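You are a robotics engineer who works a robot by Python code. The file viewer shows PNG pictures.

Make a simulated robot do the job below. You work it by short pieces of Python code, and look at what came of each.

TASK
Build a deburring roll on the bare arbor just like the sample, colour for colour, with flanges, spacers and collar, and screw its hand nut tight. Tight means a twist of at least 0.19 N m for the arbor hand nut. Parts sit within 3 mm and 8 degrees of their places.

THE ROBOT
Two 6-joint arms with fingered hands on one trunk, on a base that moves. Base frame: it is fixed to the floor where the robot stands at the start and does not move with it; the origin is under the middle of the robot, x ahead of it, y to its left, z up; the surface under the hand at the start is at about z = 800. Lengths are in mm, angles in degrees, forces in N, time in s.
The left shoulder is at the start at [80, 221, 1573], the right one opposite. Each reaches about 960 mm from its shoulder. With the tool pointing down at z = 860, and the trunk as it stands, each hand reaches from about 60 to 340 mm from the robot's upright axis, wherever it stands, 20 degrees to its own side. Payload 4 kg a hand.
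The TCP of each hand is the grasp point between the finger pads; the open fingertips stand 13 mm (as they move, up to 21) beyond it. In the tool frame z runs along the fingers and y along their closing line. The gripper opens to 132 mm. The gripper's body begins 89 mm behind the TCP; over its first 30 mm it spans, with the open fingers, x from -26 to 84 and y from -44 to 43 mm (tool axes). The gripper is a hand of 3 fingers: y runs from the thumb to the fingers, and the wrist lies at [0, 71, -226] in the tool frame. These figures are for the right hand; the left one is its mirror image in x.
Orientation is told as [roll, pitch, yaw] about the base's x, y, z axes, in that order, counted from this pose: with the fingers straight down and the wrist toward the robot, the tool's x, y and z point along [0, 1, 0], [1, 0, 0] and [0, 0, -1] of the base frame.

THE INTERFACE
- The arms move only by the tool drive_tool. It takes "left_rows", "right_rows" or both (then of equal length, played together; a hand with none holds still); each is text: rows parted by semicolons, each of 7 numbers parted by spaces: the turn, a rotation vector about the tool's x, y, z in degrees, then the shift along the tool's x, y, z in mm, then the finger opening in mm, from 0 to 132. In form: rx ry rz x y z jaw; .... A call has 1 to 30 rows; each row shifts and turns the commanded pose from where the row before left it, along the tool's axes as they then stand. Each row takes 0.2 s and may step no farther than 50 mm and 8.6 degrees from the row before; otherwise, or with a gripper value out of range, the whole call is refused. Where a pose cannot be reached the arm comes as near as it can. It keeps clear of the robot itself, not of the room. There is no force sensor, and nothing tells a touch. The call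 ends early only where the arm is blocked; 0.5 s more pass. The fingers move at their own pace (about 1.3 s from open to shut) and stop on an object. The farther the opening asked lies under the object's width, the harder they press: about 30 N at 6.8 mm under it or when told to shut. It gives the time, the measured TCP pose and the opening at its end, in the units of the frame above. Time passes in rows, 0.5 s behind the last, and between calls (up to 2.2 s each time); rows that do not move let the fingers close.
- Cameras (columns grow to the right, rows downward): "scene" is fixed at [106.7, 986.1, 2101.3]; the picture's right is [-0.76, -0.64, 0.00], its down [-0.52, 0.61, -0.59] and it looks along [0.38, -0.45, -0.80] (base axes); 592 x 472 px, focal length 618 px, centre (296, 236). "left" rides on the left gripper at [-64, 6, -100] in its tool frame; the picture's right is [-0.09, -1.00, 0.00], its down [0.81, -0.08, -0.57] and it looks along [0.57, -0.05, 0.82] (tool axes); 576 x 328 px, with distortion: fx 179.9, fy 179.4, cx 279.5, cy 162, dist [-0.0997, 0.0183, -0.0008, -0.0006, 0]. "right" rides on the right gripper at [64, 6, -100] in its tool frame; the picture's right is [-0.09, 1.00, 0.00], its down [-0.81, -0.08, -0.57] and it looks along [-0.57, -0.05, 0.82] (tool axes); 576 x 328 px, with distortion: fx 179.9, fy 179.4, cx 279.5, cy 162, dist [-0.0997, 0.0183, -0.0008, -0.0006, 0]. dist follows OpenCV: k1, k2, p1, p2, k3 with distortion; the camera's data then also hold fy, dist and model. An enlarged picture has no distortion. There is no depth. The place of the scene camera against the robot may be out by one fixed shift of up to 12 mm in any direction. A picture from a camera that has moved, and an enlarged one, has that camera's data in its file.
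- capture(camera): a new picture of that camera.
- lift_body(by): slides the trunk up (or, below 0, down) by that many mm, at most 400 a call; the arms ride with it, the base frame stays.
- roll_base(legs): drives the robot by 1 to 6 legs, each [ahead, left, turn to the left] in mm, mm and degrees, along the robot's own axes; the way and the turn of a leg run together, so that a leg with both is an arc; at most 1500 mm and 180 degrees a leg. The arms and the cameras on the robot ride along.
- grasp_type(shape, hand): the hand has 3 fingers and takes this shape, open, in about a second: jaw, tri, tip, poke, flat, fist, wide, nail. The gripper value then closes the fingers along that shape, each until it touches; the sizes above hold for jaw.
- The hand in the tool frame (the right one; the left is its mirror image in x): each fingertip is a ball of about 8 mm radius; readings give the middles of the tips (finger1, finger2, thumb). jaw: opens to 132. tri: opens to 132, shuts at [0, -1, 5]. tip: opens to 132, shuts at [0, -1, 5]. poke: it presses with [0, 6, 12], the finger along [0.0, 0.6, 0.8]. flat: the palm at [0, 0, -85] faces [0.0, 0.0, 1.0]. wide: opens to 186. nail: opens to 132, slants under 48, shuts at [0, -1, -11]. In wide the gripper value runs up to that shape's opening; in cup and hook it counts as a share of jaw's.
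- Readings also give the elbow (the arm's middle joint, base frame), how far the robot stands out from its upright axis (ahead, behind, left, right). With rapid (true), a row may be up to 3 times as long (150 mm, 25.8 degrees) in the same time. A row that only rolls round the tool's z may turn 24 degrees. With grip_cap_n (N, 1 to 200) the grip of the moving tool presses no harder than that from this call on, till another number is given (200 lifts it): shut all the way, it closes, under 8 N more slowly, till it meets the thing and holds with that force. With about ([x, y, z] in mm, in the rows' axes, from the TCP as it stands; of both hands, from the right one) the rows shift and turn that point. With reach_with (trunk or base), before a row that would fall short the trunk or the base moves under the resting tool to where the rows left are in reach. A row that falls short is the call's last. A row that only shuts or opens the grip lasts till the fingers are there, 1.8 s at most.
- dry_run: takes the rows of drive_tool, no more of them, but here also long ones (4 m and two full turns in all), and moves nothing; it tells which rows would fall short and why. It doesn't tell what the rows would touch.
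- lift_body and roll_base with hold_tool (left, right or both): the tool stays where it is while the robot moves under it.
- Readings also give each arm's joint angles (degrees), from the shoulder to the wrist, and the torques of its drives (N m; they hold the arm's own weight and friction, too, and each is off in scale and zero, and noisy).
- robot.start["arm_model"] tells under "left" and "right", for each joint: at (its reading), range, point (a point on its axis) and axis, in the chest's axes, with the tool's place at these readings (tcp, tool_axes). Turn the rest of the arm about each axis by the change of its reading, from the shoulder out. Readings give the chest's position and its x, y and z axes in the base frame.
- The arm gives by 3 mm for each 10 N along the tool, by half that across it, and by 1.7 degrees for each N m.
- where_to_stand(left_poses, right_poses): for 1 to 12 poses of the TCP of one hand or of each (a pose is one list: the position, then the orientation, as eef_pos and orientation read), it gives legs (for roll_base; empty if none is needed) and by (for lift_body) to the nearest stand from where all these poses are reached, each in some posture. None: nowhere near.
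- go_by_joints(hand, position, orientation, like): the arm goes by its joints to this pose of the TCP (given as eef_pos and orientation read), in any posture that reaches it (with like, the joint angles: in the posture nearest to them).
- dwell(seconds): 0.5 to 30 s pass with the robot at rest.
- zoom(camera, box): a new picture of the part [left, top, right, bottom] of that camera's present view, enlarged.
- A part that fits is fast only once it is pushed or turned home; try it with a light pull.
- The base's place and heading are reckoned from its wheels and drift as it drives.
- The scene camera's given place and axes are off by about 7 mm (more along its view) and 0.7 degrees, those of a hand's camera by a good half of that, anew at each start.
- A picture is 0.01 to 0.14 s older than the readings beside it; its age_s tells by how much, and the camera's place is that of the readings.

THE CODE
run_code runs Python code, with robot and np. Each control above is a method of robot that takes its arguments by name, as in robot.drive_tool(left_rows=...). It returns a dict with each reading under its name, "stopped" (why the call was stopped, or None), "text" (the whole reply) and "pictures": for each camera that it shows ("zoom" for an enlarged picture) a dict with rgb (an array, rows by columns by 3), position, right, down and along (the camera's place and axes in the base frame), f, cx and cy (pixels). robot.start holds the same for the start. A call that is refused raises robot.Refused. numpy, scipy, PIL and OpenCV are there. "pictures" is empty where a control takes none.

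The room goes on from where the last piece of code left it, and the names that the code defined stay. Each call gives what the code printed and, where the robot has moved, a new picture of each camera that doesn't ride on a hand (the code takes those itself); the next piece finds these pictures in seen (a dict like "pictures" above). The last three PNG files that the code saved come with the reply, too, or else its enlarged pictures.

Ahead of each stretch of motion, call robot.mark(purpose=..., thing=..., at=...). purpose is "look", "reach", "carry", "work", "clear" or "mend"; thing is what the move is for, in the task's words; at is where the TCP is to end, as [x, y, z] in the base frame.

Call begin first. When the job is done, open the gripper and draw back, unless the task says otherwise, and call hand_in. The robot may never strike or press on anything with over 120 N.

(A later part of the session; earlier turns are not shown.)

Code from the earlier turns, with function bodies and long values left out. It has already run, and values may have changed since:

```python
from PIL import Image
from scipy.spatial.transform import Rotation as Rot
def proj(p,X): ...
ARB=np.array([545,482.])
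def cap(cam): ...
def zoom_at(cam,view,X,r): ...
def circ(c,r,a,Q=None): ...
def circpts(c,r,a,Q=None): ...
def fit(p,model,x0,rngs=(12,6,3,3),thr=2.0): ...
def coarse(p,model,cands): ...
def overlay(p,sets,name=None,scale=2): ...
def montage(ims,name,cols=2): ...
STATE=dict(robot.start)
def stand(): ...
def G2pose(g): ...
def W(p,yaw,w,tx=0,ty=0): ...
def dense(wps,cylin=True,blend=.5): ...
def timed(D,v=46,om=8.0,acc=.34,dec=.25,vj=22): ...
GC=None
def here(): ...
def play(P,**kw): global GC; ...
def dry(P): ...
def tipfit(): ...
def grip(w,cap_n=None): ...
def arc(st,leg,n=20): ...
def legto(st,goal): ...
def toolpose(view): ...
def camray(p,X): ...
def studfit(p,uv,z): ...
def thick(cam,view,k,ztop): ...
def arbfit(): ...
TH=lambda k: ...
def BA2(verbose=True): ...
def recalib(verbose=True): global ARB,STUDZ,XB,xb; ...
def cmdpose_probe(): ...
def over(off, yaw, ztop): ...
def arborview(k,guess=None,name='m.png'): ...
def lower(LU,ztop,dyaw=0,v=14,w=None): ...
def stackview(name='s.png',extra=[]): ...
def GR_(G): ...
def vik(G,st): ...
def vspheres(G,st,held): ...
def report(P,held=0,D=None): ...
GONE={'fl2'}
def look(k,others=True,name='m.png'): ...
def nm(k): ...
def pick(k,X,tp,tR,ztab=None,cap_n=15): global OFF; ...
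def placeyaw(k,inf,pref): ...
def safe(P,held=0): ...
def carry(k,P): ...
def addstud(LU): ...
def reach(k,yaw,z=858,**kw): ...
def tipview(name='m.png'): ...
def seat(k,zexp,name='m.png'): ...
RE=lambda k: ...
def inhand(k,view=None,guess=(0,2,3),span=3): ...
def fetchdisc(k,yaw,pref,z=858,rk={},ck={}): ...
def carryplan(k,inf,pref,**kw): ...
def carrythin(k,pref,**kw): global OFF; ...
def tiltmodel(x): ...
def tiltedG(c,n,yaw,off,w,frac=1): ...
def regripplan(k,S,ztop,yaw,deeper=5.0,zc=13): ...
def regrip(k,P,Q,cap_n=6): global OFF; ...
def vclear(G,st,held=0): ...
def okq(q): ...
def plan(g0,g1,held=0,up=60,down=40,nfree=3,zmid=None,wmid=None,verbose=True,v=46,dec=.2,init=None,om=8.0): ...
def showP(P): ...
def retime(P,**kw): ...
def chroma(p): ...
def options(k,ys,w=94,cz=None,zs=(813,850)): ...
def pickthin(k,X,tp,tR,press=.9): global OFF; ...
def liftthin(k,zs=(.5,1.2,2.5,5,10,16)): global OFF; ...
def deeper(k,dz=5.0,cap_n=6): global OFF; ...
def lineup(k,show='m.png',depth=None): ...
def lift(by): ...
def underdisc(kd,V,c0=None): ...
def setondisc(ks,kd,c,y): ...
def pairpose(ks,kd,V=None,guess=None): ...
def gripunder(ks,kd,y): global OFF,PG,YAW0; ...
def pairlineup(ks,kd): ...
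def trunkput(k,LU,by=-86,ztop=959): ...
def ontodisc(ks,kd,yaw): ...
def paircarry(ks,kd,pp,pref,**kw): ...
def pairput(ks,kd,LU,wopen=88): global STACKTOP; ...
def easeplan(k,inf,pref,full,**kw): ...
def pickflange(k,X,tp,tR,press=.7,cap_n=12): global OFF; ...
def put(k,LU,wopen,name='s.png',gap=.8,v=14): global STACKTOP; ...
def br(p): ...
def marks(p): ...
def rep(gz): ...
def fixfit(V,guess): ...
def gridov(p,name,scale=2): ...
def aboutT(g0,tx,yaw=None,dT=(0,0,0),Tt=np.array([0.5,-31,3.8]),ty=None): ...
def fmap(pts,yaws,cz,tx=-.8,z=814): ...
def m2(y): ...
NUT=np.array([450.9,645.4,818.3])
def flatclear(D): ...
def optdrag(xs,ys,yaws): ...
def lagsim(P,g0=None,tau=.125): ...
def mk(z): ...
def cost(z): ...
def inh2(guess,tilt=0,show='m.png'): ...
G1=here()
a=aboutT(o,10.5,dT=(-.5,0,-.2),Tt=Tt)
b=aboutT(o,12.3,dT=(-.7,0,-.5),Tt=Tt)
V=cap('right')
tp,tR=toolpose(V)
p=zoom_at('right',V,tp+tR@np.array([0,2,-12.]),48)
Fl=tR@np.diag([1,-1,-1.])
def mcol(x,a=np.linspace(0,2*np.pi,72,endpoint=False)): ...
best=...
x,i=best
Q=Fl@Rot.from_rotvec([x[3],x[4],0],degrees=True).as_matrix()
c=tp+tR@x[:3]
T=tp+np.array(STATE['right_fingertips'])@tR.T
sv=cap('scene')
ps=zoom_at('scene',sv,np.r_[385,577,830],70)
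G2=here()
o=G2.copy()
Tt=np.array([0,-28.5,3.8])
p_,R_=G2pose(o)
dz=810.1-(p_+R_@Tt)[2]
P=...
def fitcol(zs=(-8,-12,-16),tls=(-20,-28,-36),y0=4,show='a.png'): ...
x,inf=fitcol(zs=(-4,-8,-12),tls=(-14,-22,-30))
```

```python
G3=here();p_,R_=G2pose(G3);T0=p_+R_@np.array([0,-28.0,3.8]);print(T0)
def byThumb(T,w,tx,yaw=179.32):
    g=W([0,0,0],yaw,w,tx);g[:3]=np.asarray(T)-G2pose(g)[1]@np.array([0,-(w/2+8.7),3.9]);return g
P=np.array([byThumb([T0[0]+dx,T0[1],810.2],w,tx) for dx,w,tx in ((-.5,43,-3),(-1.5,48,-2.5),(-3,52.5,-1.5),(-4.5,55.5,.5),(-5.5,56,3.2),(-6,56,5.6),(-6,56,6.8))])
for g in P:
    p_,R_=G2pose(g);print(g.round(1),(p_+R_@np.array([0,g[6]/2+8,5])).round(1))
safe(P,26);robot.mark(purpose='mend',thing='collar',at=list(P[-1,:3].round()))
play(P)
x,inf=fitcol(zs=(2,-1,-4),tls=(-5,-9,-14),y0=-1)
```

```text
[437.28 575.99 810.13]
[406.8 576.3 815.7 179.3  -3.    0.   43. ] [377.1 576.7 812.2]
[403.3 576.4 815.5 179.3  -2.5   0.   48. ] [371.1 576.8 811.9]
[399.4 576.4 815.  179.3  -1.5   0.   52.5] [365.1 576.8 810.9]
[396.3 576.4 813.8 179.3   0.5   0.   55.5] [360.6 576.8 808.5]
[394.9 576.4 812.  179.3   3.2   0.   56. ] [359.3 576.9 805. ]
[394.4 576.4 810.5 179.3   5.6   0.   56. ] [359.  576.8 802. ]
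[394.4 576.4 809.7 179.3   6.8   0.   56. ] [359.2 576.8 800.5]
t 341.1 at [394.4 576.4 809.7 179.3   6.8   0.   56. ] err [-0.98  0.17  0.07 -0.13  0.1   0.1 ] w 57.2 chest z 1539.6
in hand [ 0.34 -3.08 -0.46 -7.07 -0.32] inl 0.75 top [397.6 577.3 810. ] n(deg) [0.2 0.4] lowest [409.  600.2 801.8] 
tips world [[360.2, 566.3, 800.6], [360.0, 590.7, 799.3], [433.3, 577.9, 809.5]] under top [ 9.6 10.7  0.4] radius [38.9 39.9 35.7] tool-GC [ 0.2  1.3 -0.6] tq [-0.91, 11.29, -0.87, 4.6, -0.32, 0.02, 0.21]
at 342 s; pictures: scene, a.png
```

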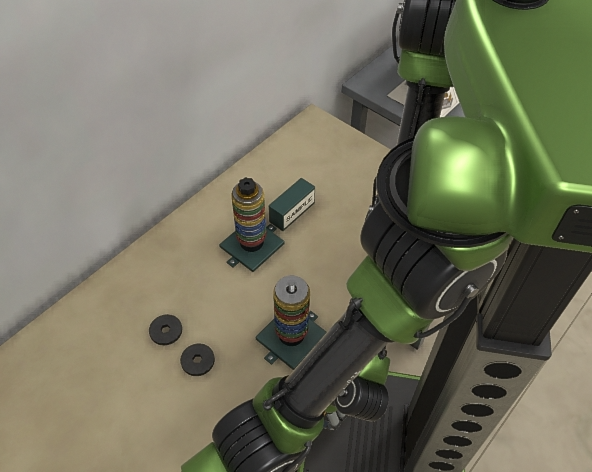

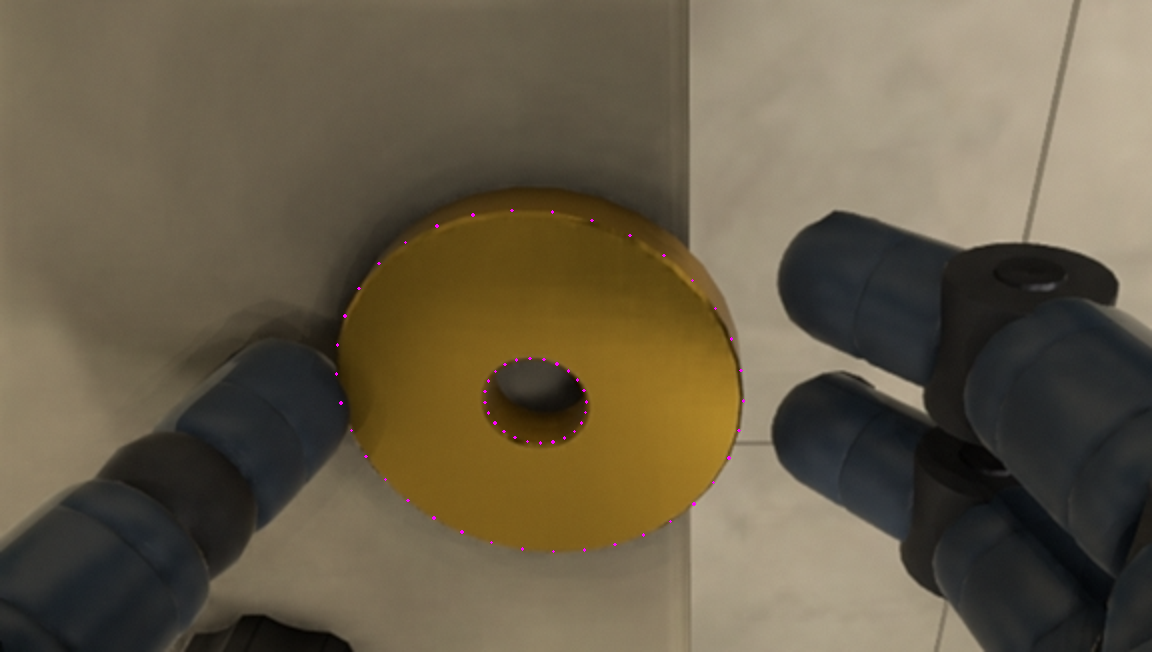

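```python
g=here();a=g+[-1.8,0,-.5,0,-.15,0,0];b=g+[-3,0,-.8,0,-.3,0,0];c=b.copy();c[6]=38
robot.mark(purpose='reach',thing='collar',at=list(b[:3].round()))
play(np.array([a,b,c,c]),grip_cap_n=8)
x,inf=fitcol(zs=(2,-1,-4),tls=(-5,-9,-14),y0=-1)
```

```text
t 343.9 at [391.4 576.4 808.9 179.3   6.5   0.   38. ] err [-2.28  0.67  0.47 -0.12  0.2  -0.  ] w 47.0 chest z 1539.6
in hand [ 0.28 -3.92 -0.33 -6.85 -0.22] inl 0.74 top [394.3 576.9 809.2] n(deg) [0.1 0.2] lowest [412.3 595.1 801.1] 
tips world [[364.4, 565.5, 801.5], [363.8, 589.5, 800.3], [426.6, 576.8, 808.3]] under top [7.9 9.  0.9] radius [31.9 33.  32.3] tool-GC [-0.9  0.8 -0.5] tq [-1.43, 9.7, -0.64, 4.13, 0.27, 0.22, 0.18]
at 344 s; pictures: scene, a.png
```

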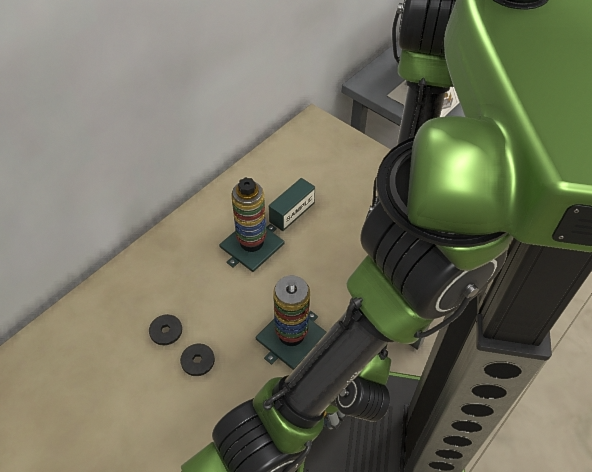

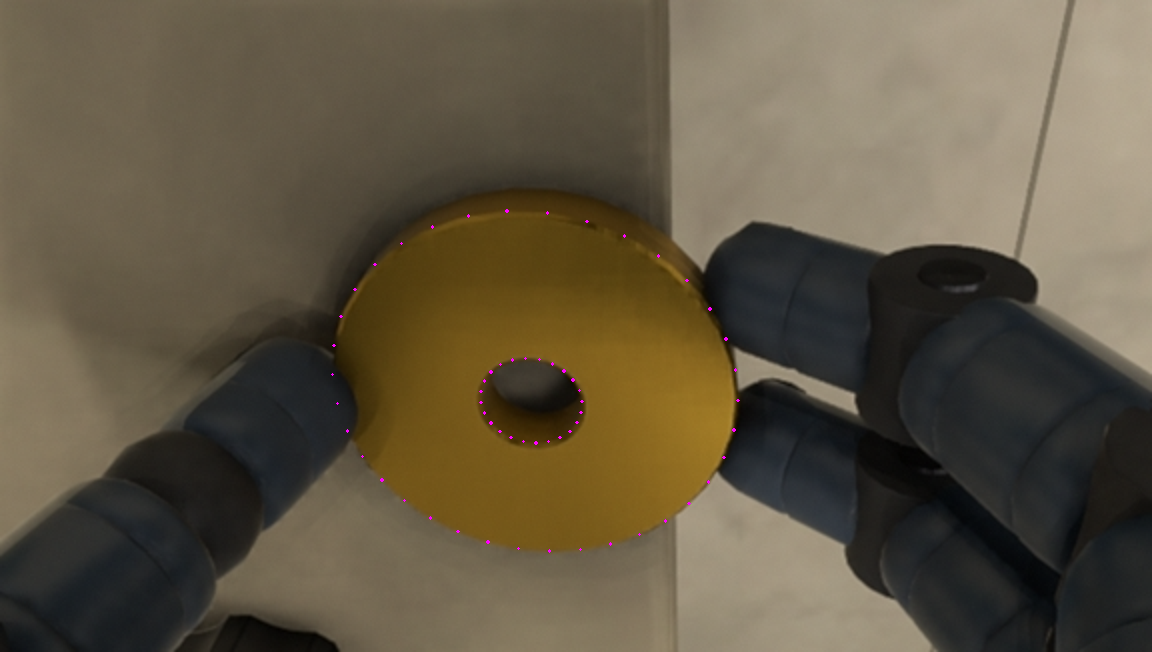

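```python
g=here()
P=np.array([g+[dx,0,dz,0,0,0,0] for dx,dz in ((0,1),(0,2.4),(0,5),(.5,9.5),(3,14),(10,16),(17,16.5),(20,16.5))])
robot.mark(purpose='carry',thing='collar',at=list(P[-1,:3].round()))
play(P)
x,inf=fitcol(zs=(2,-1,-4),tls=(-5,-9,-14),y0=-3)
```

```text
t 345.8 at [411.4 576.4 825.4 179.3   6.5   0.   38. ] err [-1.58  1.37  0.37 -0.13 -0.3   0.1 ] w 45.3 chest z 1539.6
in hand [-0.02 -2.9   0.63 -6.71 -0.08] inl 0.71 top [412.8 578.5 825.3] n(deg) [0.6 0.1] lowest [437.7 583.8 817.1] 
tips world [[383.2, 566.8, 817.5], [383.0, 590.3, 818.0], [443.9, 578.1, 824.6]] under top [8.2 7.6 0.4] radius [31.7 31.9 31.1] tool-GC [-1.5  2.1  0.2] tq [-0.04, 10.51, -0.98, 6.09, -0.89, -0.26, 0.12]
at 346 s; pictures: scene, a.png
```

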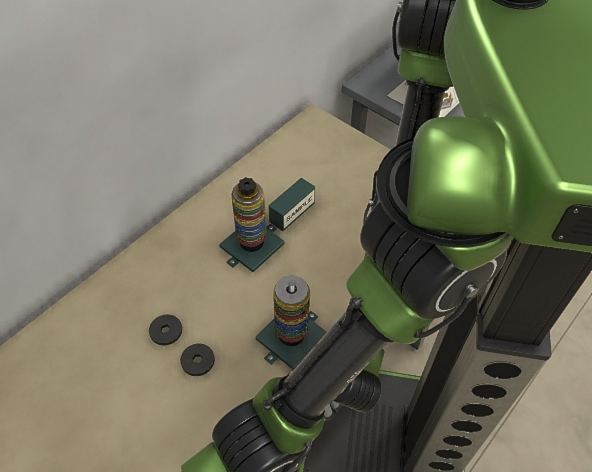

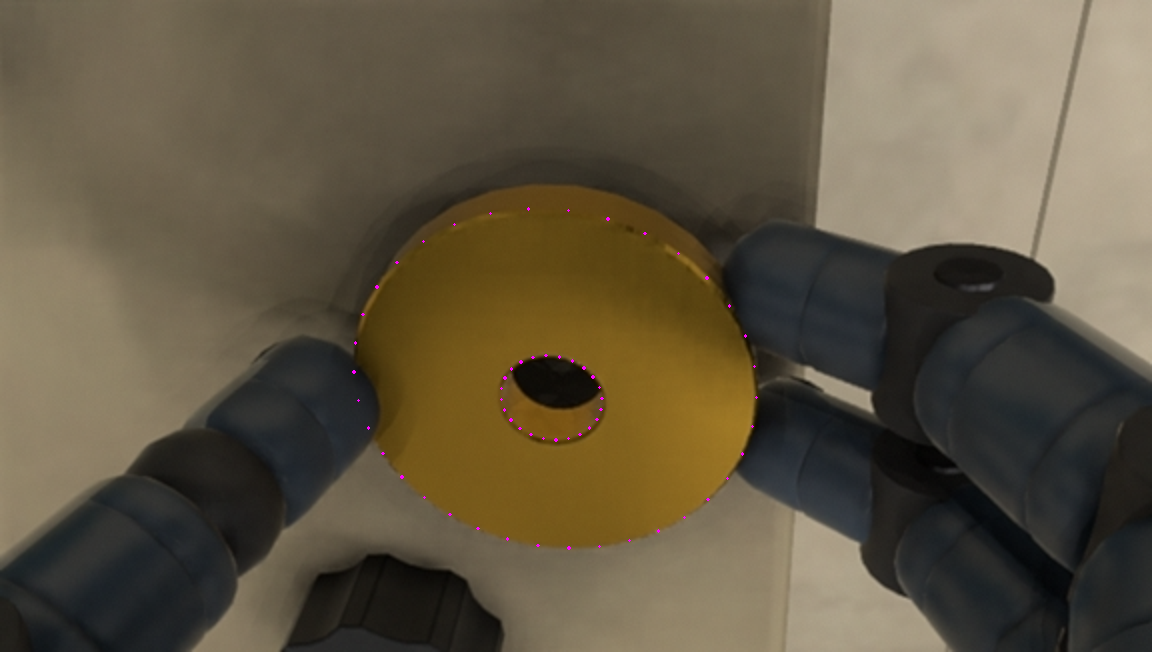

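```python
V=inf['V'];pn=zoom_at('right',V,NUT+[0,0,1],30)
def nutpts(c,ang,Q=np.eye(3),r0=18.5,dr=1.5,n=64):
    a=np.linspace(0,2*np.pi,n,endpoint=False);r=r0+dr*np.cos(8*(a-np.radians(ang)));rp=-8*dr*np.sin(8*(a-np.radians(ang)))
    P=np.c_[r*np.cos(a),r*np.sin(a),0*a];T=np.c_[rp*np.cos(a)-r*np.sin(a),rp*np.sin(a)+r*np.cos(a),0*a];T/=np.linalg.norm(T,axis=1)[:,None]
    return np.asarray(c)+P@Q.T,T@Q.T
zn=819.4;mb=lambda y:circpts([y[0],y[1],zn],6.6,np.linspace(0,6.28,40))
gq=np.arange(-5,5.1,.5);yb=coarse(pn,mb,[[NUT[0]+i,NUT[1]+j] for i in gq for j in gq]);yb,ib=fit(pn,mb,yb,(4,3,2),thr=1.2);print('nut bore',yb,ib['inl'])
overlay(pn,[(ib['uv'],'magenta'),(proj(pn,circ(np.r_[yb,zn],20,np.linspace(0,6.28,40))),'cyan')],'b.png',scale=1)
d=(yb if ib['inl']>.6 and np.linalg.norm(yb-NUT[:2])<4 else NUT[:2])-inf['c'][:2];print(d)
g=here();a=g+[d[0]*.12,d[1]*.12,8,0,0,0,0];b=g+[d[0],d[1],7.5,0,0,0,0];c=g+[d[0],d[1],2.3,0,0,0,0]
Pn=timed(dense([g,a,b,c],cylin=False,blend=[(.8,.3),(.2,.8)]),v=20,acc=.35,dec=.2);print(Pn.round(1));safe(Pn,26)
robot.mark(purpose='carry',thing='collar',at=list(c[:3].round()))
play(Pn)
x,inf=fitcol(zs=(3,0,-3),tls=(-3,-7,-11),y0=-3)
```

```text
nut bore [453.   647.98] 0.4
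[38.11 66.91]
[[412.8 579.  827.9 179.3   6.5   0.   38. ]
 [417.6 587.4 831.8 179.3   6.5   0.   38. ]
 [426.1 602.3 833.3 179.3   6.5   0.   38. ]
 [434.9 617.7 833.1 179.3   6.5   0.   38. ]
 [441.7 629.7 833.  179.3   6.5   0.   38. ]
 [446.7 638.4 832.5 179.3   6.5   0.   38. ]
 [449.3 643.1 829.9 179.3   6.5   0.   38. ]
 [449.5 643.3 827.7 179.3   6.5   0.   38. ]]
t 347.9 at [449.5 643.3 827.7 179.3   6.5   0.   38. ] err [-1.19  1.66 -0.43 -0.13 -0.3   0.1 ] w 45.2 chest z 1539.6
in hand [-0.08 -2.76  0.45 -6.01  0.21] inl 0.87 top [450.5 645.4 827. ] n(deg) [-0.  -0.1] lowest [448.7 619.9 819. ] 
tips world [[421.1, 633.7, 819.1], [420.9, 657.2, 819.6], [481.7, 644.9, 826.0]] under top [7.9 7.5 1. ] radius [31.7 31.9 31.2] tool-GC [-1.8  2.  -0.6] tq [-0.39, 13.13, -0.78, 4.88, -0.77, -0.12, 0.23]
at 348 s; pictures: scene, b.png, a.png
```

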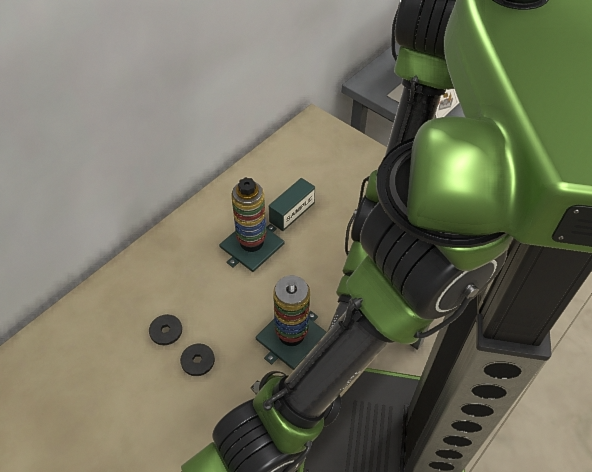

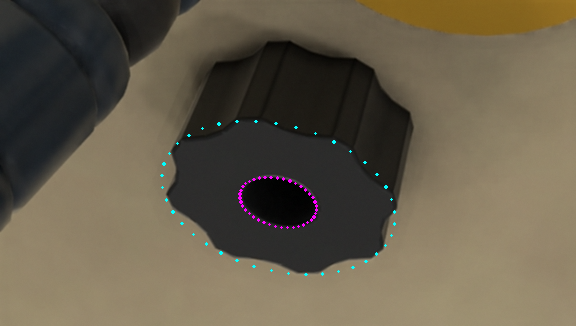

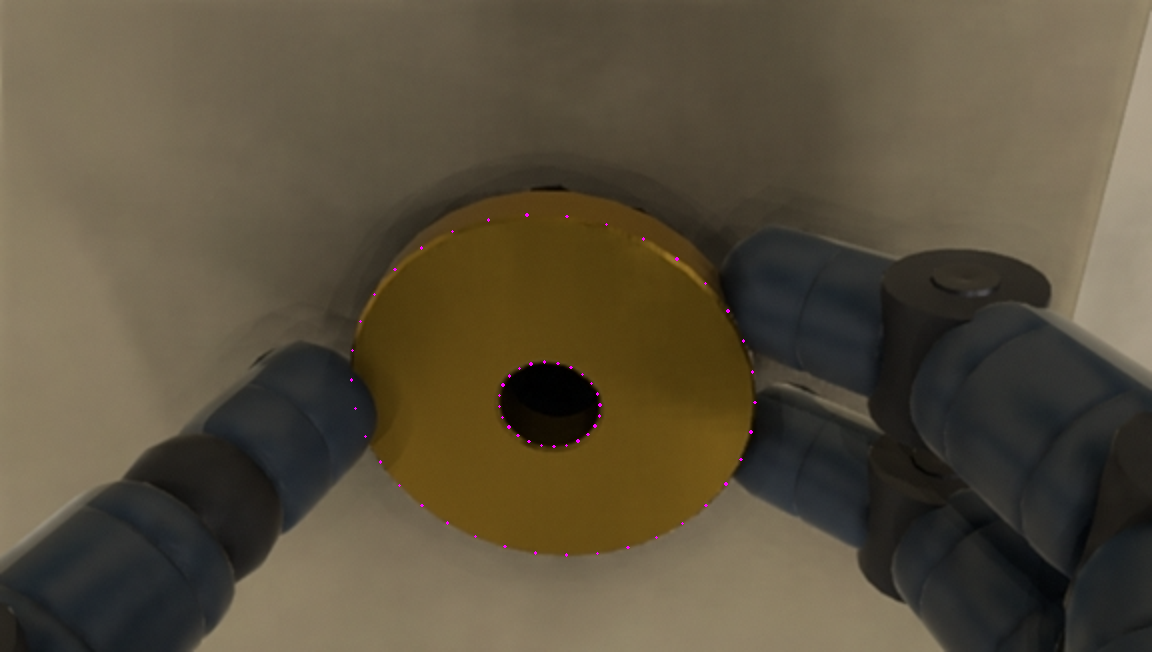

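```python
g=here();o=g.copy();o[6]=56;tp=inf['tp'];err=tp-GC[:3]
b=W([0,0,0],179.32,56,-.8);b[:3]=inf['c']-G2pose(b)[1]@np.array([0,.2,0.0])-err;print(b-g)
m_=(o+b)/2;c=b.copy();c[6]=0
robot.mark(purpose='reach',thing='collar',at=list(b[:3].round()))
play(np.array([o,m_,b,b,c]),grip_cap_n=14)
x,inf=fitcol(zs=(2,0,-2),tls=(3,0,-3),y0=0)
for cz in (1540,1585):
    print(cz);fmap([tuple(ARB.round())],np.arange(-110,251,10),cz,tx=0,z=1046);fmap([tuple(ARB.round())],np.arange(-110,251,10),cz,tx=0,z=1034)
```

```text
[ 2.99  0.04 -0.16  0.   -7.3   0.   18.  ]
t 350.9 at [452.5 643.4 827.6 179.3  -0.8   0.    0. ] err [-2.08  2.22 -1.27 -0.02 -0.1  -0.1 ] w 44.7 chest z 1538.9
in hand [ 0.59  0.92 -1.55  1.5  -0.12] inl 0.81 top [449.  643.9 827.4] n(deg) [-0.5  0.1] lowest [424.2 650.  819.2] 
tips world [[420.1, 632.7, 821.3], [419.8, 656.7, 821.9], [480.1, 644.4, 822.4]] under top [5.8 5.3 5.3] radius [31.1 31.9 31. ] tool-GC [-2.5  1.1 -1.8] tq [-0.51, 12.71, -0.84, 5.72, -0.58, -0.1, 0.21]
1540
(np.float64(545.0), np.float64(480.0)) -90:10/5stu -80:12/5stu -70:13/5stu -60:15/5stu -50:16/5stu -40:13/5stu -30:7/5stu -20:0/5stu 170:0/5stu 180:7/5stu 190:13/5stu 200:16/5stu 210:15/5stu 220:13/5stu 230:12/5stu 240:11/5stu
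(np.float64(545.0), np.float64(480.0)) -90:11/3stu -80:14/3stu -70:15/3stu -60:16/3stu -50:18/3stu -40:15/3stu -30:8/3stu -20:2/3stu 170:2/3stu 180:8/3stu 190:15/3stu 200:18/3stu 210:16/3stu 220:15/3stu 230:14/3stu 240:11/3stu
1585
(np.float64(545.0), np.float64(480.0)) -90:12/5stu -80:19/5stu -70:20/5stu -60:21/5stu -50:22/5stu -40:19/5stu -30:13/5stu -20:6/5stu -10:0/5stu 160:0/5stu 170:6/5stu 180:13/5stu 190:19/5stu 200:22/5stu 210:21/5stu 220:20/5stu 230:19/5stu 240:13/5stu
(np.float64(545.0), np.float64(480.0)) -90:13/3stu -80:21/3stu -70:22/3stu -60:23/3stu -50:24/3stu -40:21/3stu -30:14/3stu -20:8/3stu -10:2/3stu 160:1/3stu 170:8/3stu 180:14/3stu 190:21/3stu 200:24/3stu 210:23/3stu 220:22/3stu 230:21/3stu 240:13/3stu
at 351 s; pictures: scene, a.png
```

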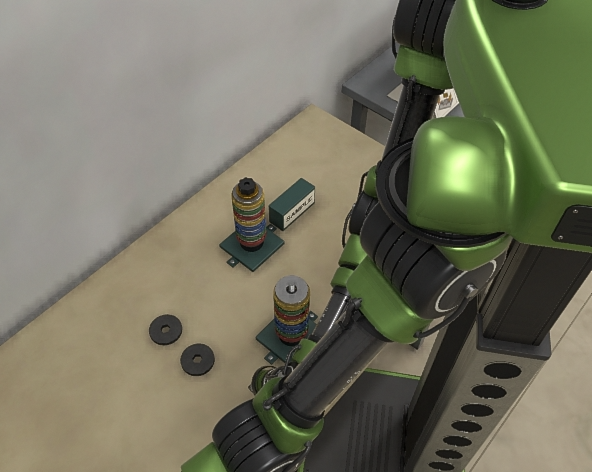

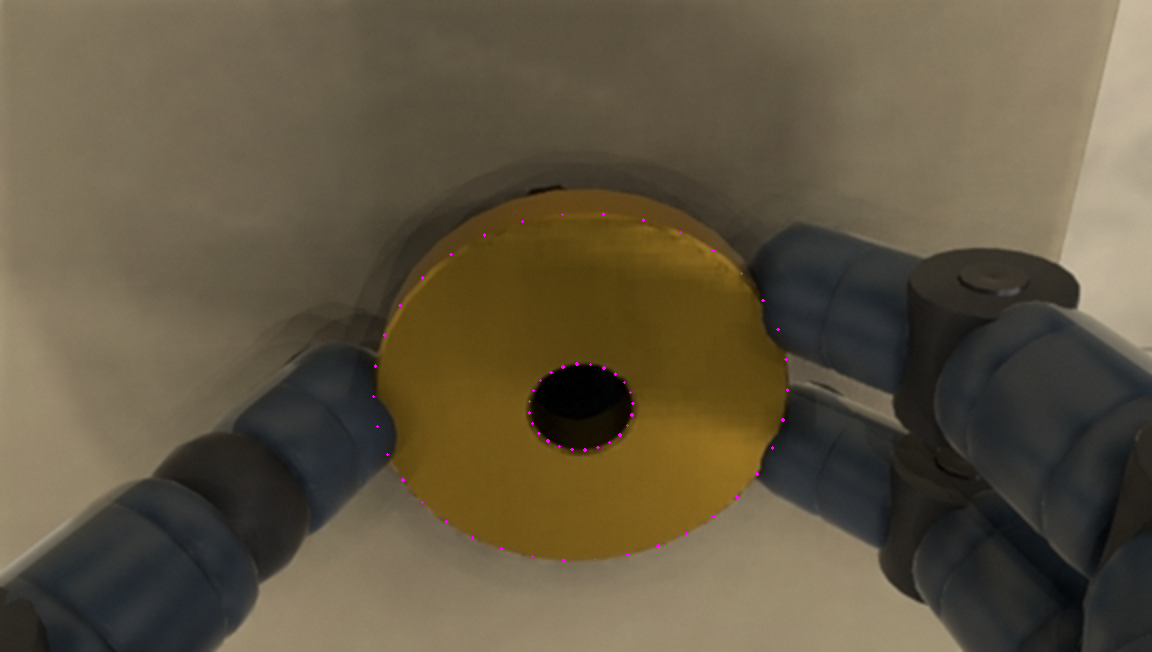

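```python
OFF=x[:3].copy();robot.mark(purpose='carry',thing='collar',at=list((GC[:3]+[0,0,44]).round()))
lift(44)
x,inf=fitcol(zs=(1,-1,-3),tls=(3,0,-3),y0=1)
assert inf['inl']>.6 and x[2]<0.8
OFF=x[:3].copy()
g1=W(over(OFF,188,STUDZ+8+6.5)+[1.0,-.8,0],188,0,-0.8)
P=plan(here(),g1,held=26,up=70,down=14,zmid=1065,dec=.17,v=40);print(P.round(0))
```

```text
trunk [293.3, 359.4, 1583.2] dz 44.299999999999955 err [-2.2  1.3 -2.1 -0.  -0.  -0.1] [-836.0, 4.0]
in hand [ 0.42  0.91 -1.25  1.98  0.06] inl 0.72 top [450.6 643.4 871.8] n(deg) [-1.1 -0. ] lowest [425.1 642.8 863.3] 
tips world [[421.6, 632.0, 866.0], [421.4, 656.1, 866.5], [481.6, 643.8, 867.1]] under top [5.2 4.8 5.2] radius [31.2 31.9 31. ] tool-GC [-1.   0.4 -1.1] tq [-0.05, 13.58, -0.83, 5.81, -0.74, -0.11, 0.15]
rows 12 margin 11.9 {'sample': 198, 'wall': 420, 'sign': 301, 'stud': 4, 'stack': 19, 'table': 44, 'ring': 1, 'body': 20} zmax 1058 tilt 1 max dq [ 2.  4.  0. 10.  1.  4.  6.]
cost 9.8
[[ 453.  643.  879.  179.   -1.    0.    0.]
 [ 454.  641.  900.  179.   -1.    0.    0.]
 [ 461.  632.  932.  180.   -1.    0.    0.]
 [ 473.  615.  965.  181.   -1.    0.    0.]
 [ 486.  593.  994.  183.   -0.    0.    0.]
 [ 500.  569. 1022.  184.   -0.    0.    0.]
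 [ 512.  550. 1051.  186.   -0.    0.    0.]
 [ 525.  524. 1057.  187.   -0.    0.    0.]
 [ 536.  503. 1058.  187.   -1.    0.    0.]
 [ 543.  488. 1056.  188.   -1.    0.    0.]
 [ 547.  480. 1050.  188.   -1.    0.    0.]
 [ 547.  479. 1046.  188.   -1.    0.    0.]]
at 352 s; pictures: scene, a.png
```

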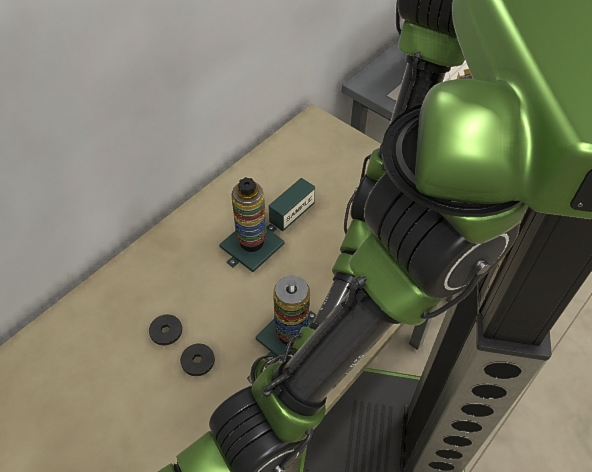

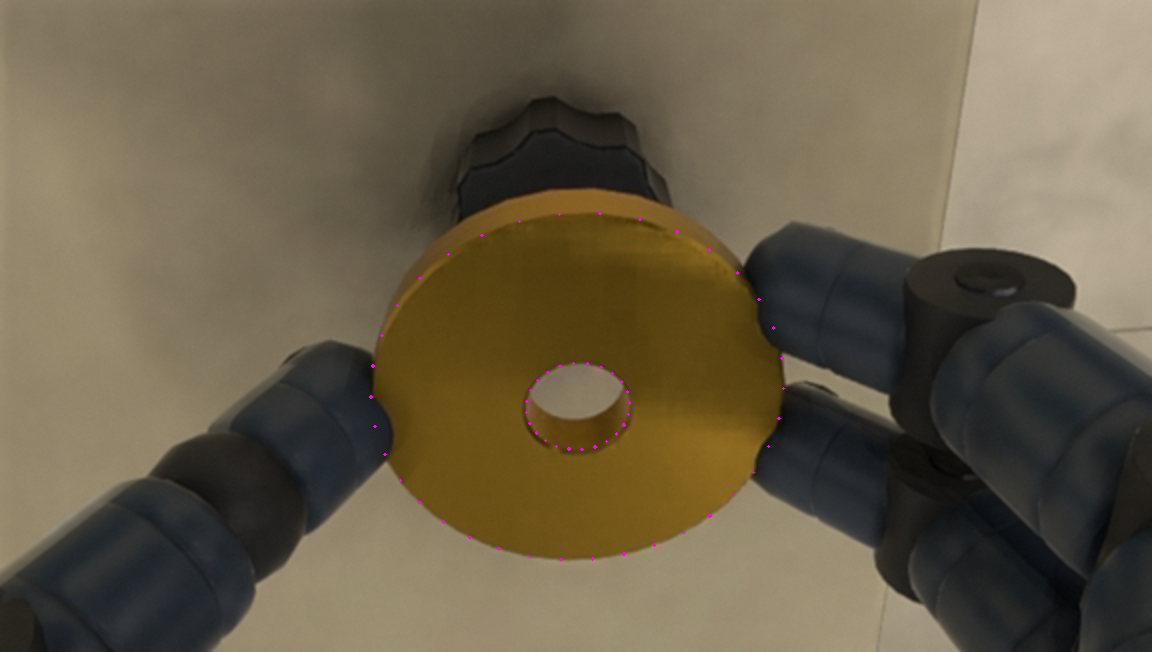

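```python
sv=cap('scene');ps=zoom_at('scene',sv,np.r_[ARB,1018],40);vv=ps['position']-np.r_[ARB,1012];b0=np.arctan2(vv[1],vv[0])
def mfl(y):
    P,T=circpts([y[0],y[1],1011.8],33.7,b0+np.linspace(1.5,2*np.pi-1.5,50));P2,T2=circpts([y[0],y[1],1002.5],34,b0+np.linspace(-1.3,1.3,30));return np.r_[P,P2],np.r_[T,T2]
yf,i1=fit(ps,mfl,ARB,(4,3,2));ms=lambda y:circpts([y[0],y[1],STUDZ],5.0,np.linspace(0,6.28,30));ys_,i2=fit(ps,ms,ARB,(4,3,2),thr=1.2)
print('flange',yf,i1['inl'],'stud',ys_,i2['inl'],ARB);overlay(ps,[(i1['uv'],'magenta'),(i2['uv'],'cyan')],'c.png',scale=2);FLO=yf-ARB
P[-1,2]+=.5
q,mg,c=vclear(P,stand(),26);assert mg.min()>5 and c['stack'].min()>12;dry(P)
robot.mark(purpose='carry',thing='collar',at=list(P[-1,:3].round()));play(P);GONE.add('collar')
x,inf=fitcol(zs=(1,-1,-3),tls=(3,0,-3),y0=1)
sv=cap('scene');ps=zoom_at('scene',sv,np.r_[ARB,1030],45);overlay(ps,[],'b.png',scale=2)
```

```text
flange [544.98 479.56] 0.8625 stud [544.97 479.38] 0.7666666666666667 [545.1  479.68]
every row is in reach
t 354.7 at [ 546.9  479.4 1046.1  188.    -0.8    0.     0. ] err [-1.13  1.38 -0.51  0.2  -0.   -0.  ] w 44.6 chest z 1582.0
in hand [-0.18  0.71 -1.09  1.6  -1.18] inl 0.59 top [ 543.8  480.3 1047.7] n(deg) [-1.  1.] lowest [ 525.6  498.  1039.1] 
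tips world [[516.9, 463.9, 1042.0], [512.9, 487.6, 1042.5], [574.3, 485.0, 1043.3]] under top [5.5 4.5 4.8] radius [31.5 31.9 30.8] tool-GC [-2.4  0.8  0.5] tq [-0.42, 2.81, -0.85, 6.47, -0.69, 0.19, 0.12]
at 355 s; pictures: scene, c.png, a.png, b.png
```

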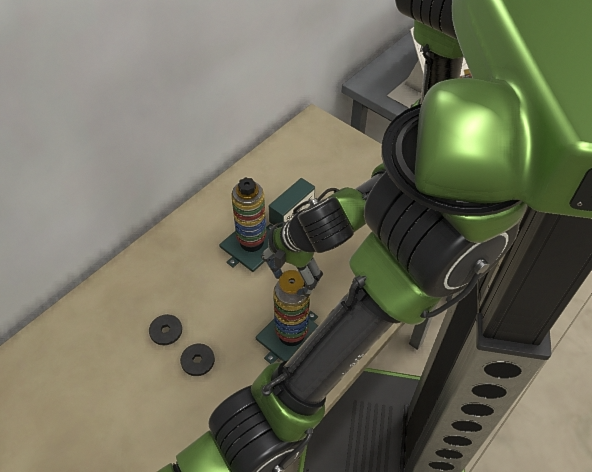

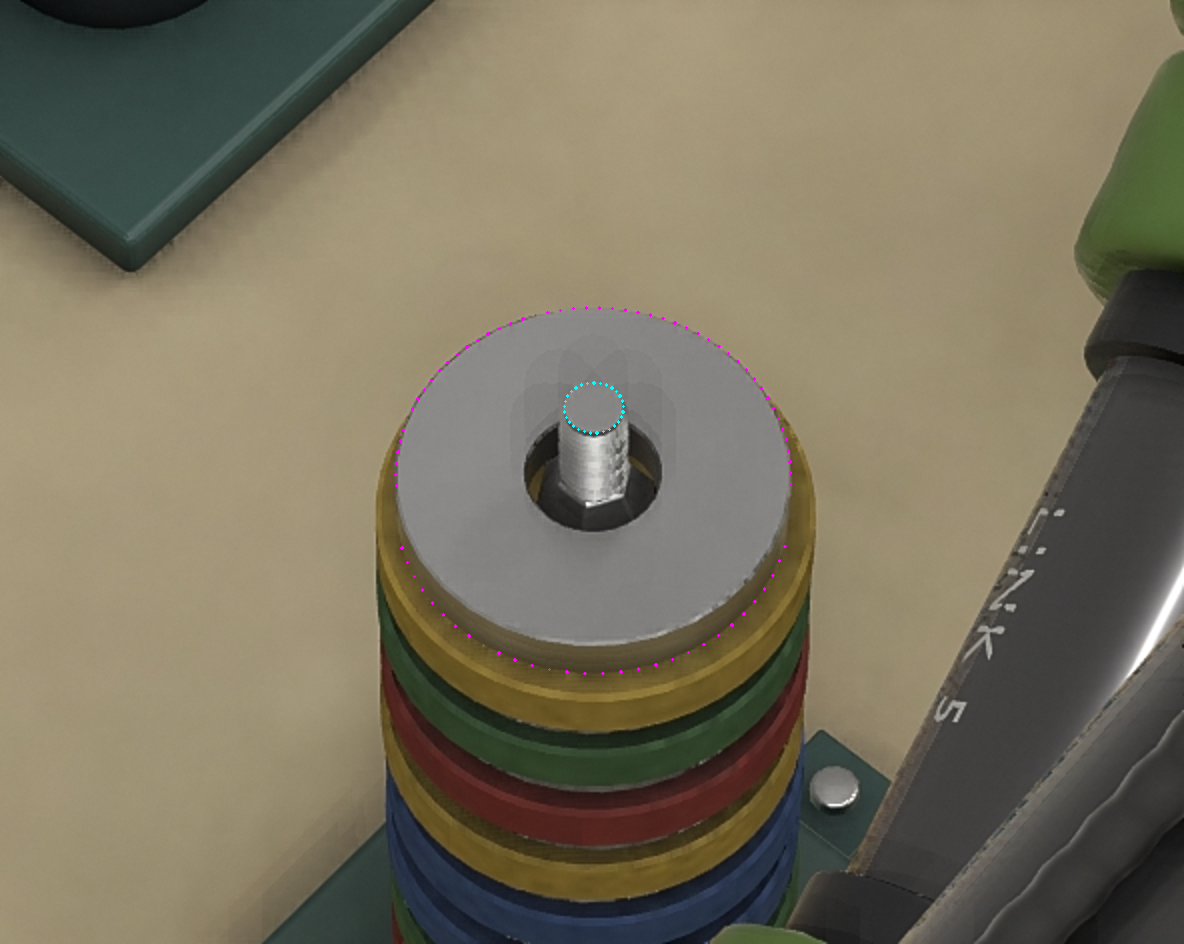

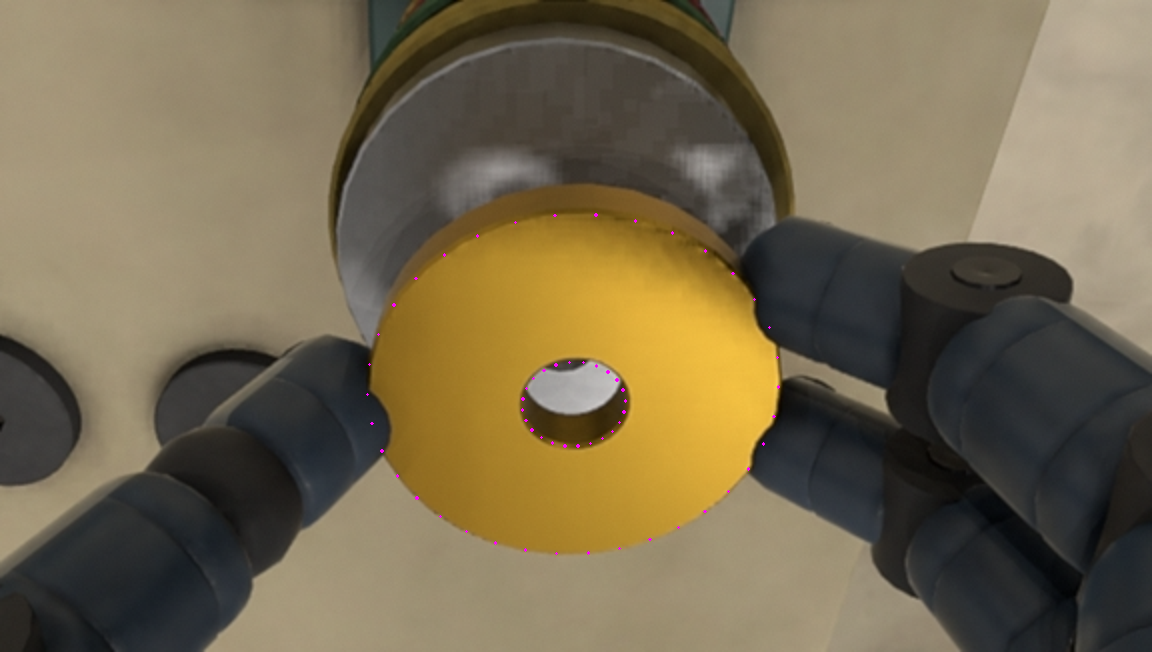

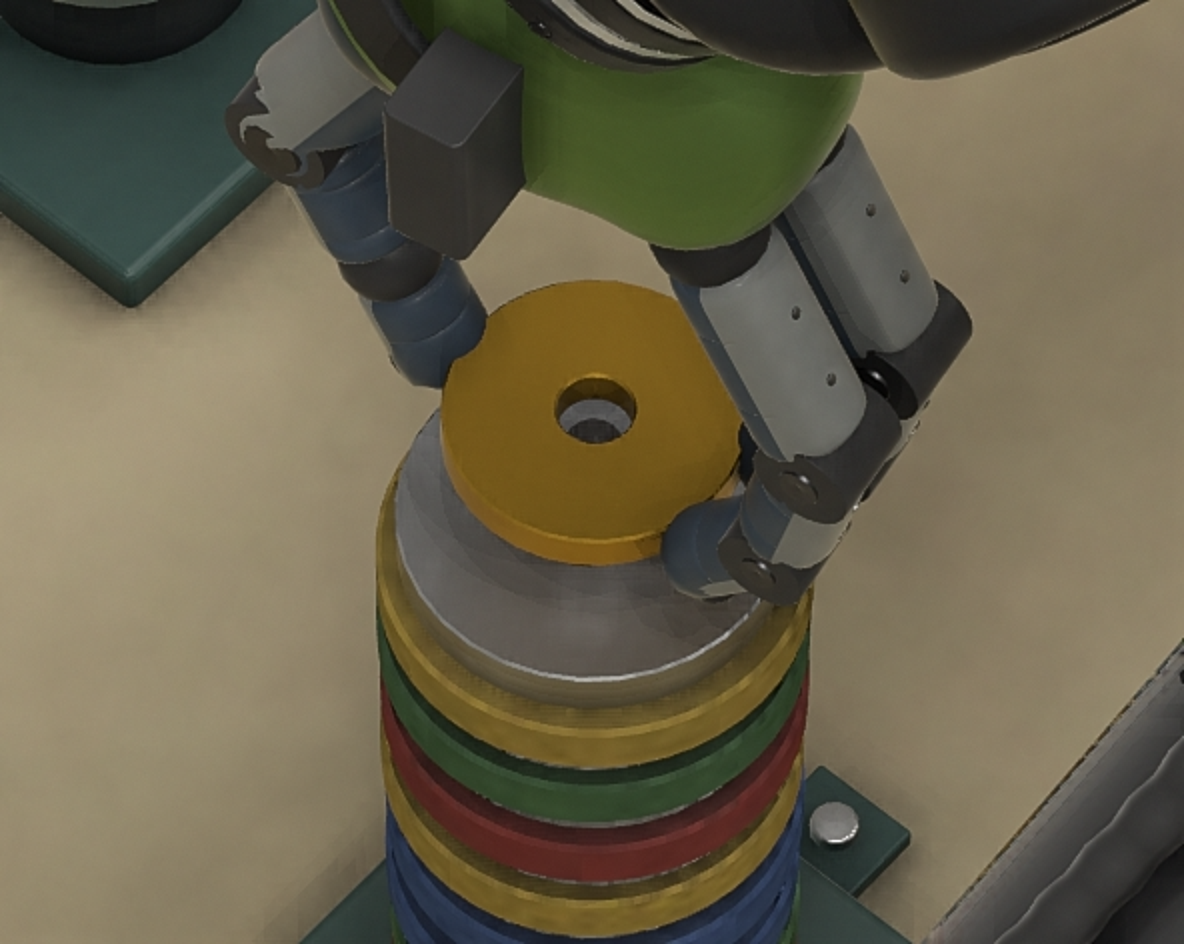

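```python
def ray(p,X): u=np.asarray(X)-p['position'];return u/np.linalg.norm(u)
def bore_line(zc,rb=6.95,name='m.png',rref=33.75,zref=1011.9,cref=np.array([544.98,479.56]),guess=None):
    V=cap('right');sv=cap('scene');guess=np.r_[ARB,zc] if guess is None else guess
    pf=zoom_at('right',V,np.r_[ARB,zref],rref+12);vv=pf['position']-np.r_[ARB,zref];b0=np.arctan2(vv[1],vv[0])
    mf=lambda y:circpts([y[0],y[1],y[2]],rref,b0+np.linspace(-1.45,1.45,60));gq=np.arange(-4,4.1,.5)
    y=coarse(pf,mf,[[cref[0]+i,cref[1]+j,zref] for i in gq for j in gq]);y2,i1=fit(pf,lambda y:mf(np.r_[y,zref]),y[:2],(4,3,2),thr=1.2);y3,_=fit(pf,mf,np.r_[y2,zref],(3,2),thr=1.2)
    sh=np.r_[cref-y2,0]
    out=[];ims=[overlay(pf,[(i1['uv'],'cyan')],scale=1)]
    for cam,vw in (('right',V),('scene',sv)):
        p=zoom_at(cam,vw,guess,14 if cam=='right' else 36);mb=lambda y:circpts([y[0],y[1],zc],y[2],np.linspace(0,2*np.pi,48,endpoint=False));gq=np.arange(-4,4.1,.35)
        y=coarse(p,mb,[[guess[0]+i,guess[1]+j,rb] for i in gq for j in gq]);y,i=fit(p,mb,y,(4,3,2) if cam=='right' else (2,1.5),thr=1.2)
        X=np.r_[y[:2],zc];out.append((p['position']+(sh if cam=='right' else 0),ray(p,X)));print(cam,y.round(2),'inl %.2f'%i['inl']);ims.append(overlay(p,[(i['uv'][::2],'magenta')],scale=1))
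    A=np.zeros((3,3));b=np.zeros(3)
    for o,u_ in out: M=np.eye(3)-np.outer(u_,u_);A+=M;b+=M@o
    X=np.linalg.solve(A,b);res=[np.linalg.norm(np.cross(X-o,u_)) for o,u_ in out]
    print('ref fit',y2.round(2),'inl %.2f'%i1['inl'],'free',y3.round(2),'bore',X.round(2),'res',np.round(res,2),'off',(X[:2]-[544.97,479.45]).round(2))
    montage(ims[:2],name);ims[2].save('c.png');return X
Xb=bore_line(1046.5)
```

```text
right [543.66 481.17   7.  ] inl 0.77
scene [543.14 480.92   6.56] inl 0.92
ref fit [546.23 476.97] inl 0.52 free [ 546.34  476.8  1012.52] bore [ 542.38  482.1  1048.8 ] res [0.2 0.2] off [-2.59  2.65]
at 355 s; pictures: m.png, c.png
```

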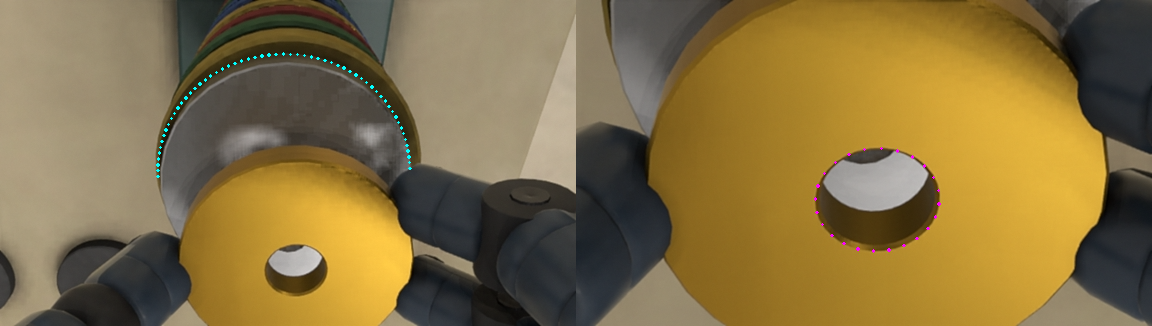

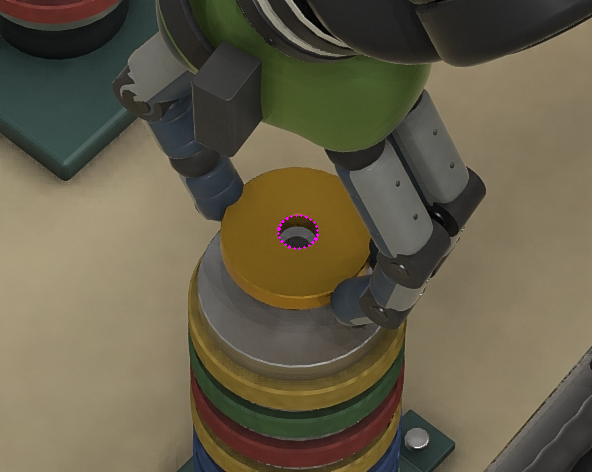

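```python
def bore_line(zc,rb=6.95,name='m.png',cref=np.array([544.98,479.56]),guess=None,collar=False):
    V=cap('right');sv=cap('scene');guess=np.r_[ARB,zc] if guess is None else guess
    pf=zoom_at('right',V,np.r_[ARB,1012],46);vv=pf['position']-np.r_[ARB,1012];b0=np.arctan2(vv[1],vv[0])
    def mf(y):
        L=[circpts([y[0],y[1],1011.8+y[2]],33.7,b0+np.linspace(-1.5,1.5,60)),circpts([y[0],y[1],1002.2+y[2]],34,b0+np.linspace(-.7,.7,24))]
        if collar: L.append(circpts([y[0],y[1],1019.8+y[2]],25.7,b0+np.linspace(-1.2,1.2,40)))
        return np.concatenate([l[0] for l in L]),np.concatenate([l[1] for l in L])
    gq=np.arange(-3,3.1,.4);y=coarse(pf,mf,[[cref[0]+i,cref[1]+j,0] for i in gq for j in gq]);y2,i1=fit(pf,lambda y:mf(np.r_[y,0]),y[:2],(3,2),thr=1.2);y3,_=fit(pf,mf,np.r_[y2,0],(2,2),thr=1.2)
    sh=np.r_[cref-y3[:2],-y3[2]]
    out=[];ims=[overlay(pf,[(i1['uv'][::2],'cyan')],scale=1)]
    for cam,vw in (('right',V),('scene',sv)):
        p=zoom_at(cam,vw,guess,14 if cam=='right' else 36);mb=lambda y:circpts([y[0],y[1],zc],y[2],np.linspace(0,2*np.pi,48,endpoint=False));gq=np.arange(-4,4.1,.35)
        y=coarse(p,mb,[[guess[0]+i,guess[1]+j,rb] for i in gq for j in gq]);y,i=fit(p,mb,y,(4,3,2) if cam=='right' else (2,1.5),thr=1.2)
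        X=np.r_[y[:2],zc];out.append((p['position']+(sh if cam=='right' else 0),ray(p,X)));print(cam,y.round(2),'inl %.2f'%i['inl'])
        ims.append(overlay(p,[(i['uv'][::2],'magenta'),(proj(p,circ(np.r_[544.97,479.45,STUDZ]-(sh if cam=='right' else 0),5,np.linspace(0,6.28,24))),'cyan')],scale=1))
    A=np.zeros((3,3));b=np.zeros(3)
    for o,u_ in out: M=np.eye(3)-np.outer(u_,u_);A+=M;b+=M@o
    X=np.linalg.solve(A,b);res=[np.linalg.norm(np.cross(X-o,u_)) for o,u_ in out]
    print('ref fit',y2.round(2),'inl %.2f'%i1['inl'],'free',y3.round(2),'bore',X.round(2),'res',np.round(res,2),'off',(X[:2]-[544.97,479.45]).round(2))
    montage(ims[:2],name);ims[2].resize((1184,944),Image.BICUBIC).crop((400,280,800,640)).resize((800,720),Image.BICUBIC).save('c.png');return X
Xb=bore_line(1046.5)
```

```text
right [543.66 481.17   7.  ] inl 0.77
scene [543.15 480.92   6.56] inl 0.92
ref fit [545.64 478.61] inl 0.58 free [545.62 478.39   1.12] bore [ 543.04  481.19 1047.  ] res [0.1 0.1] off [-1.93  1.74]
at 355 s; pictures: m.png, c.png
```

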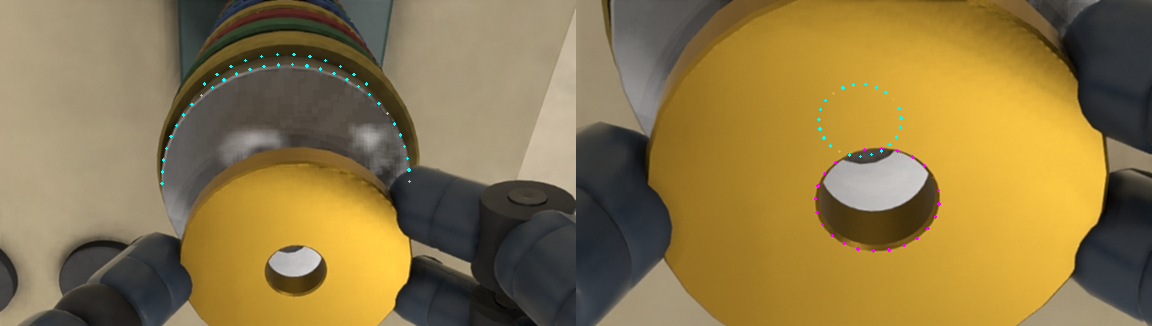

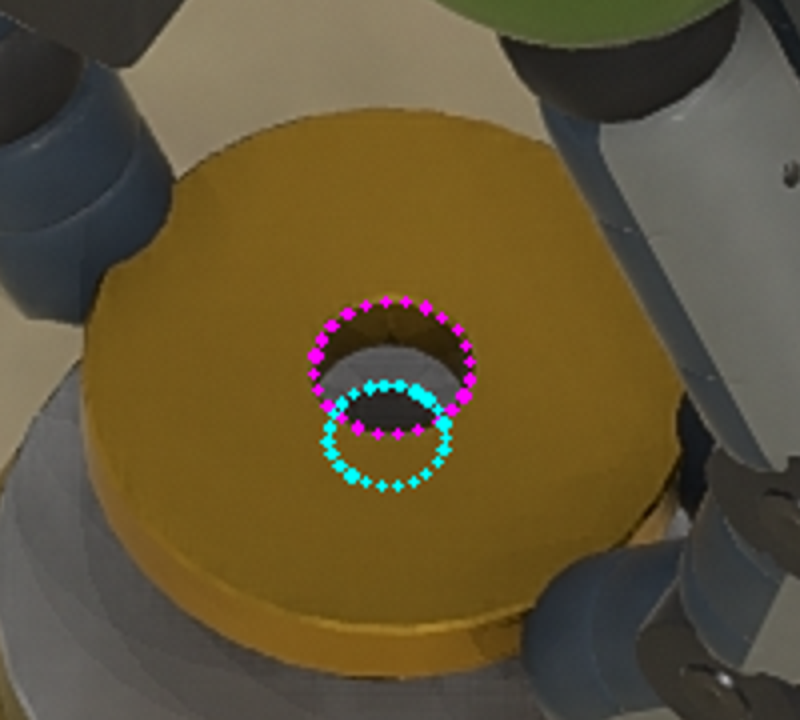

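```python
g=here();P=np.array([g+[.7,-.6,-1.3,0,0,0,0],g+[1.2,-1.0,-3.2,0,.3,0,0],g+[1.2,-1.0,-4.2,0,.5,0,0]])
robot.mark(purpose='carry',thing='collar',at=list(P[-1,:3].round()));play(P)
Xb=bore_line(1041.5)
```

```text
t 355.7 at [ 548.1  478.4 1041.9  188.    -0.3    0.     0. ] err [-1.43  1.08 -2.11  0.2  -0.5   0.1 ] w 44.3 chest z 1582.0
right [545.65 478.34   6.78] inl 0.79
scene [544.59 480.49   6.59] inl 1.00
ref fit [545.49 479.28] inl 0.61 free [545.51 479.05   1.04] bore [ 545.22  479.52 1039.59] res [0.17 0.17] off [0.25 0.07]
at 356 s; pictures: scene, m.png, c.png
```

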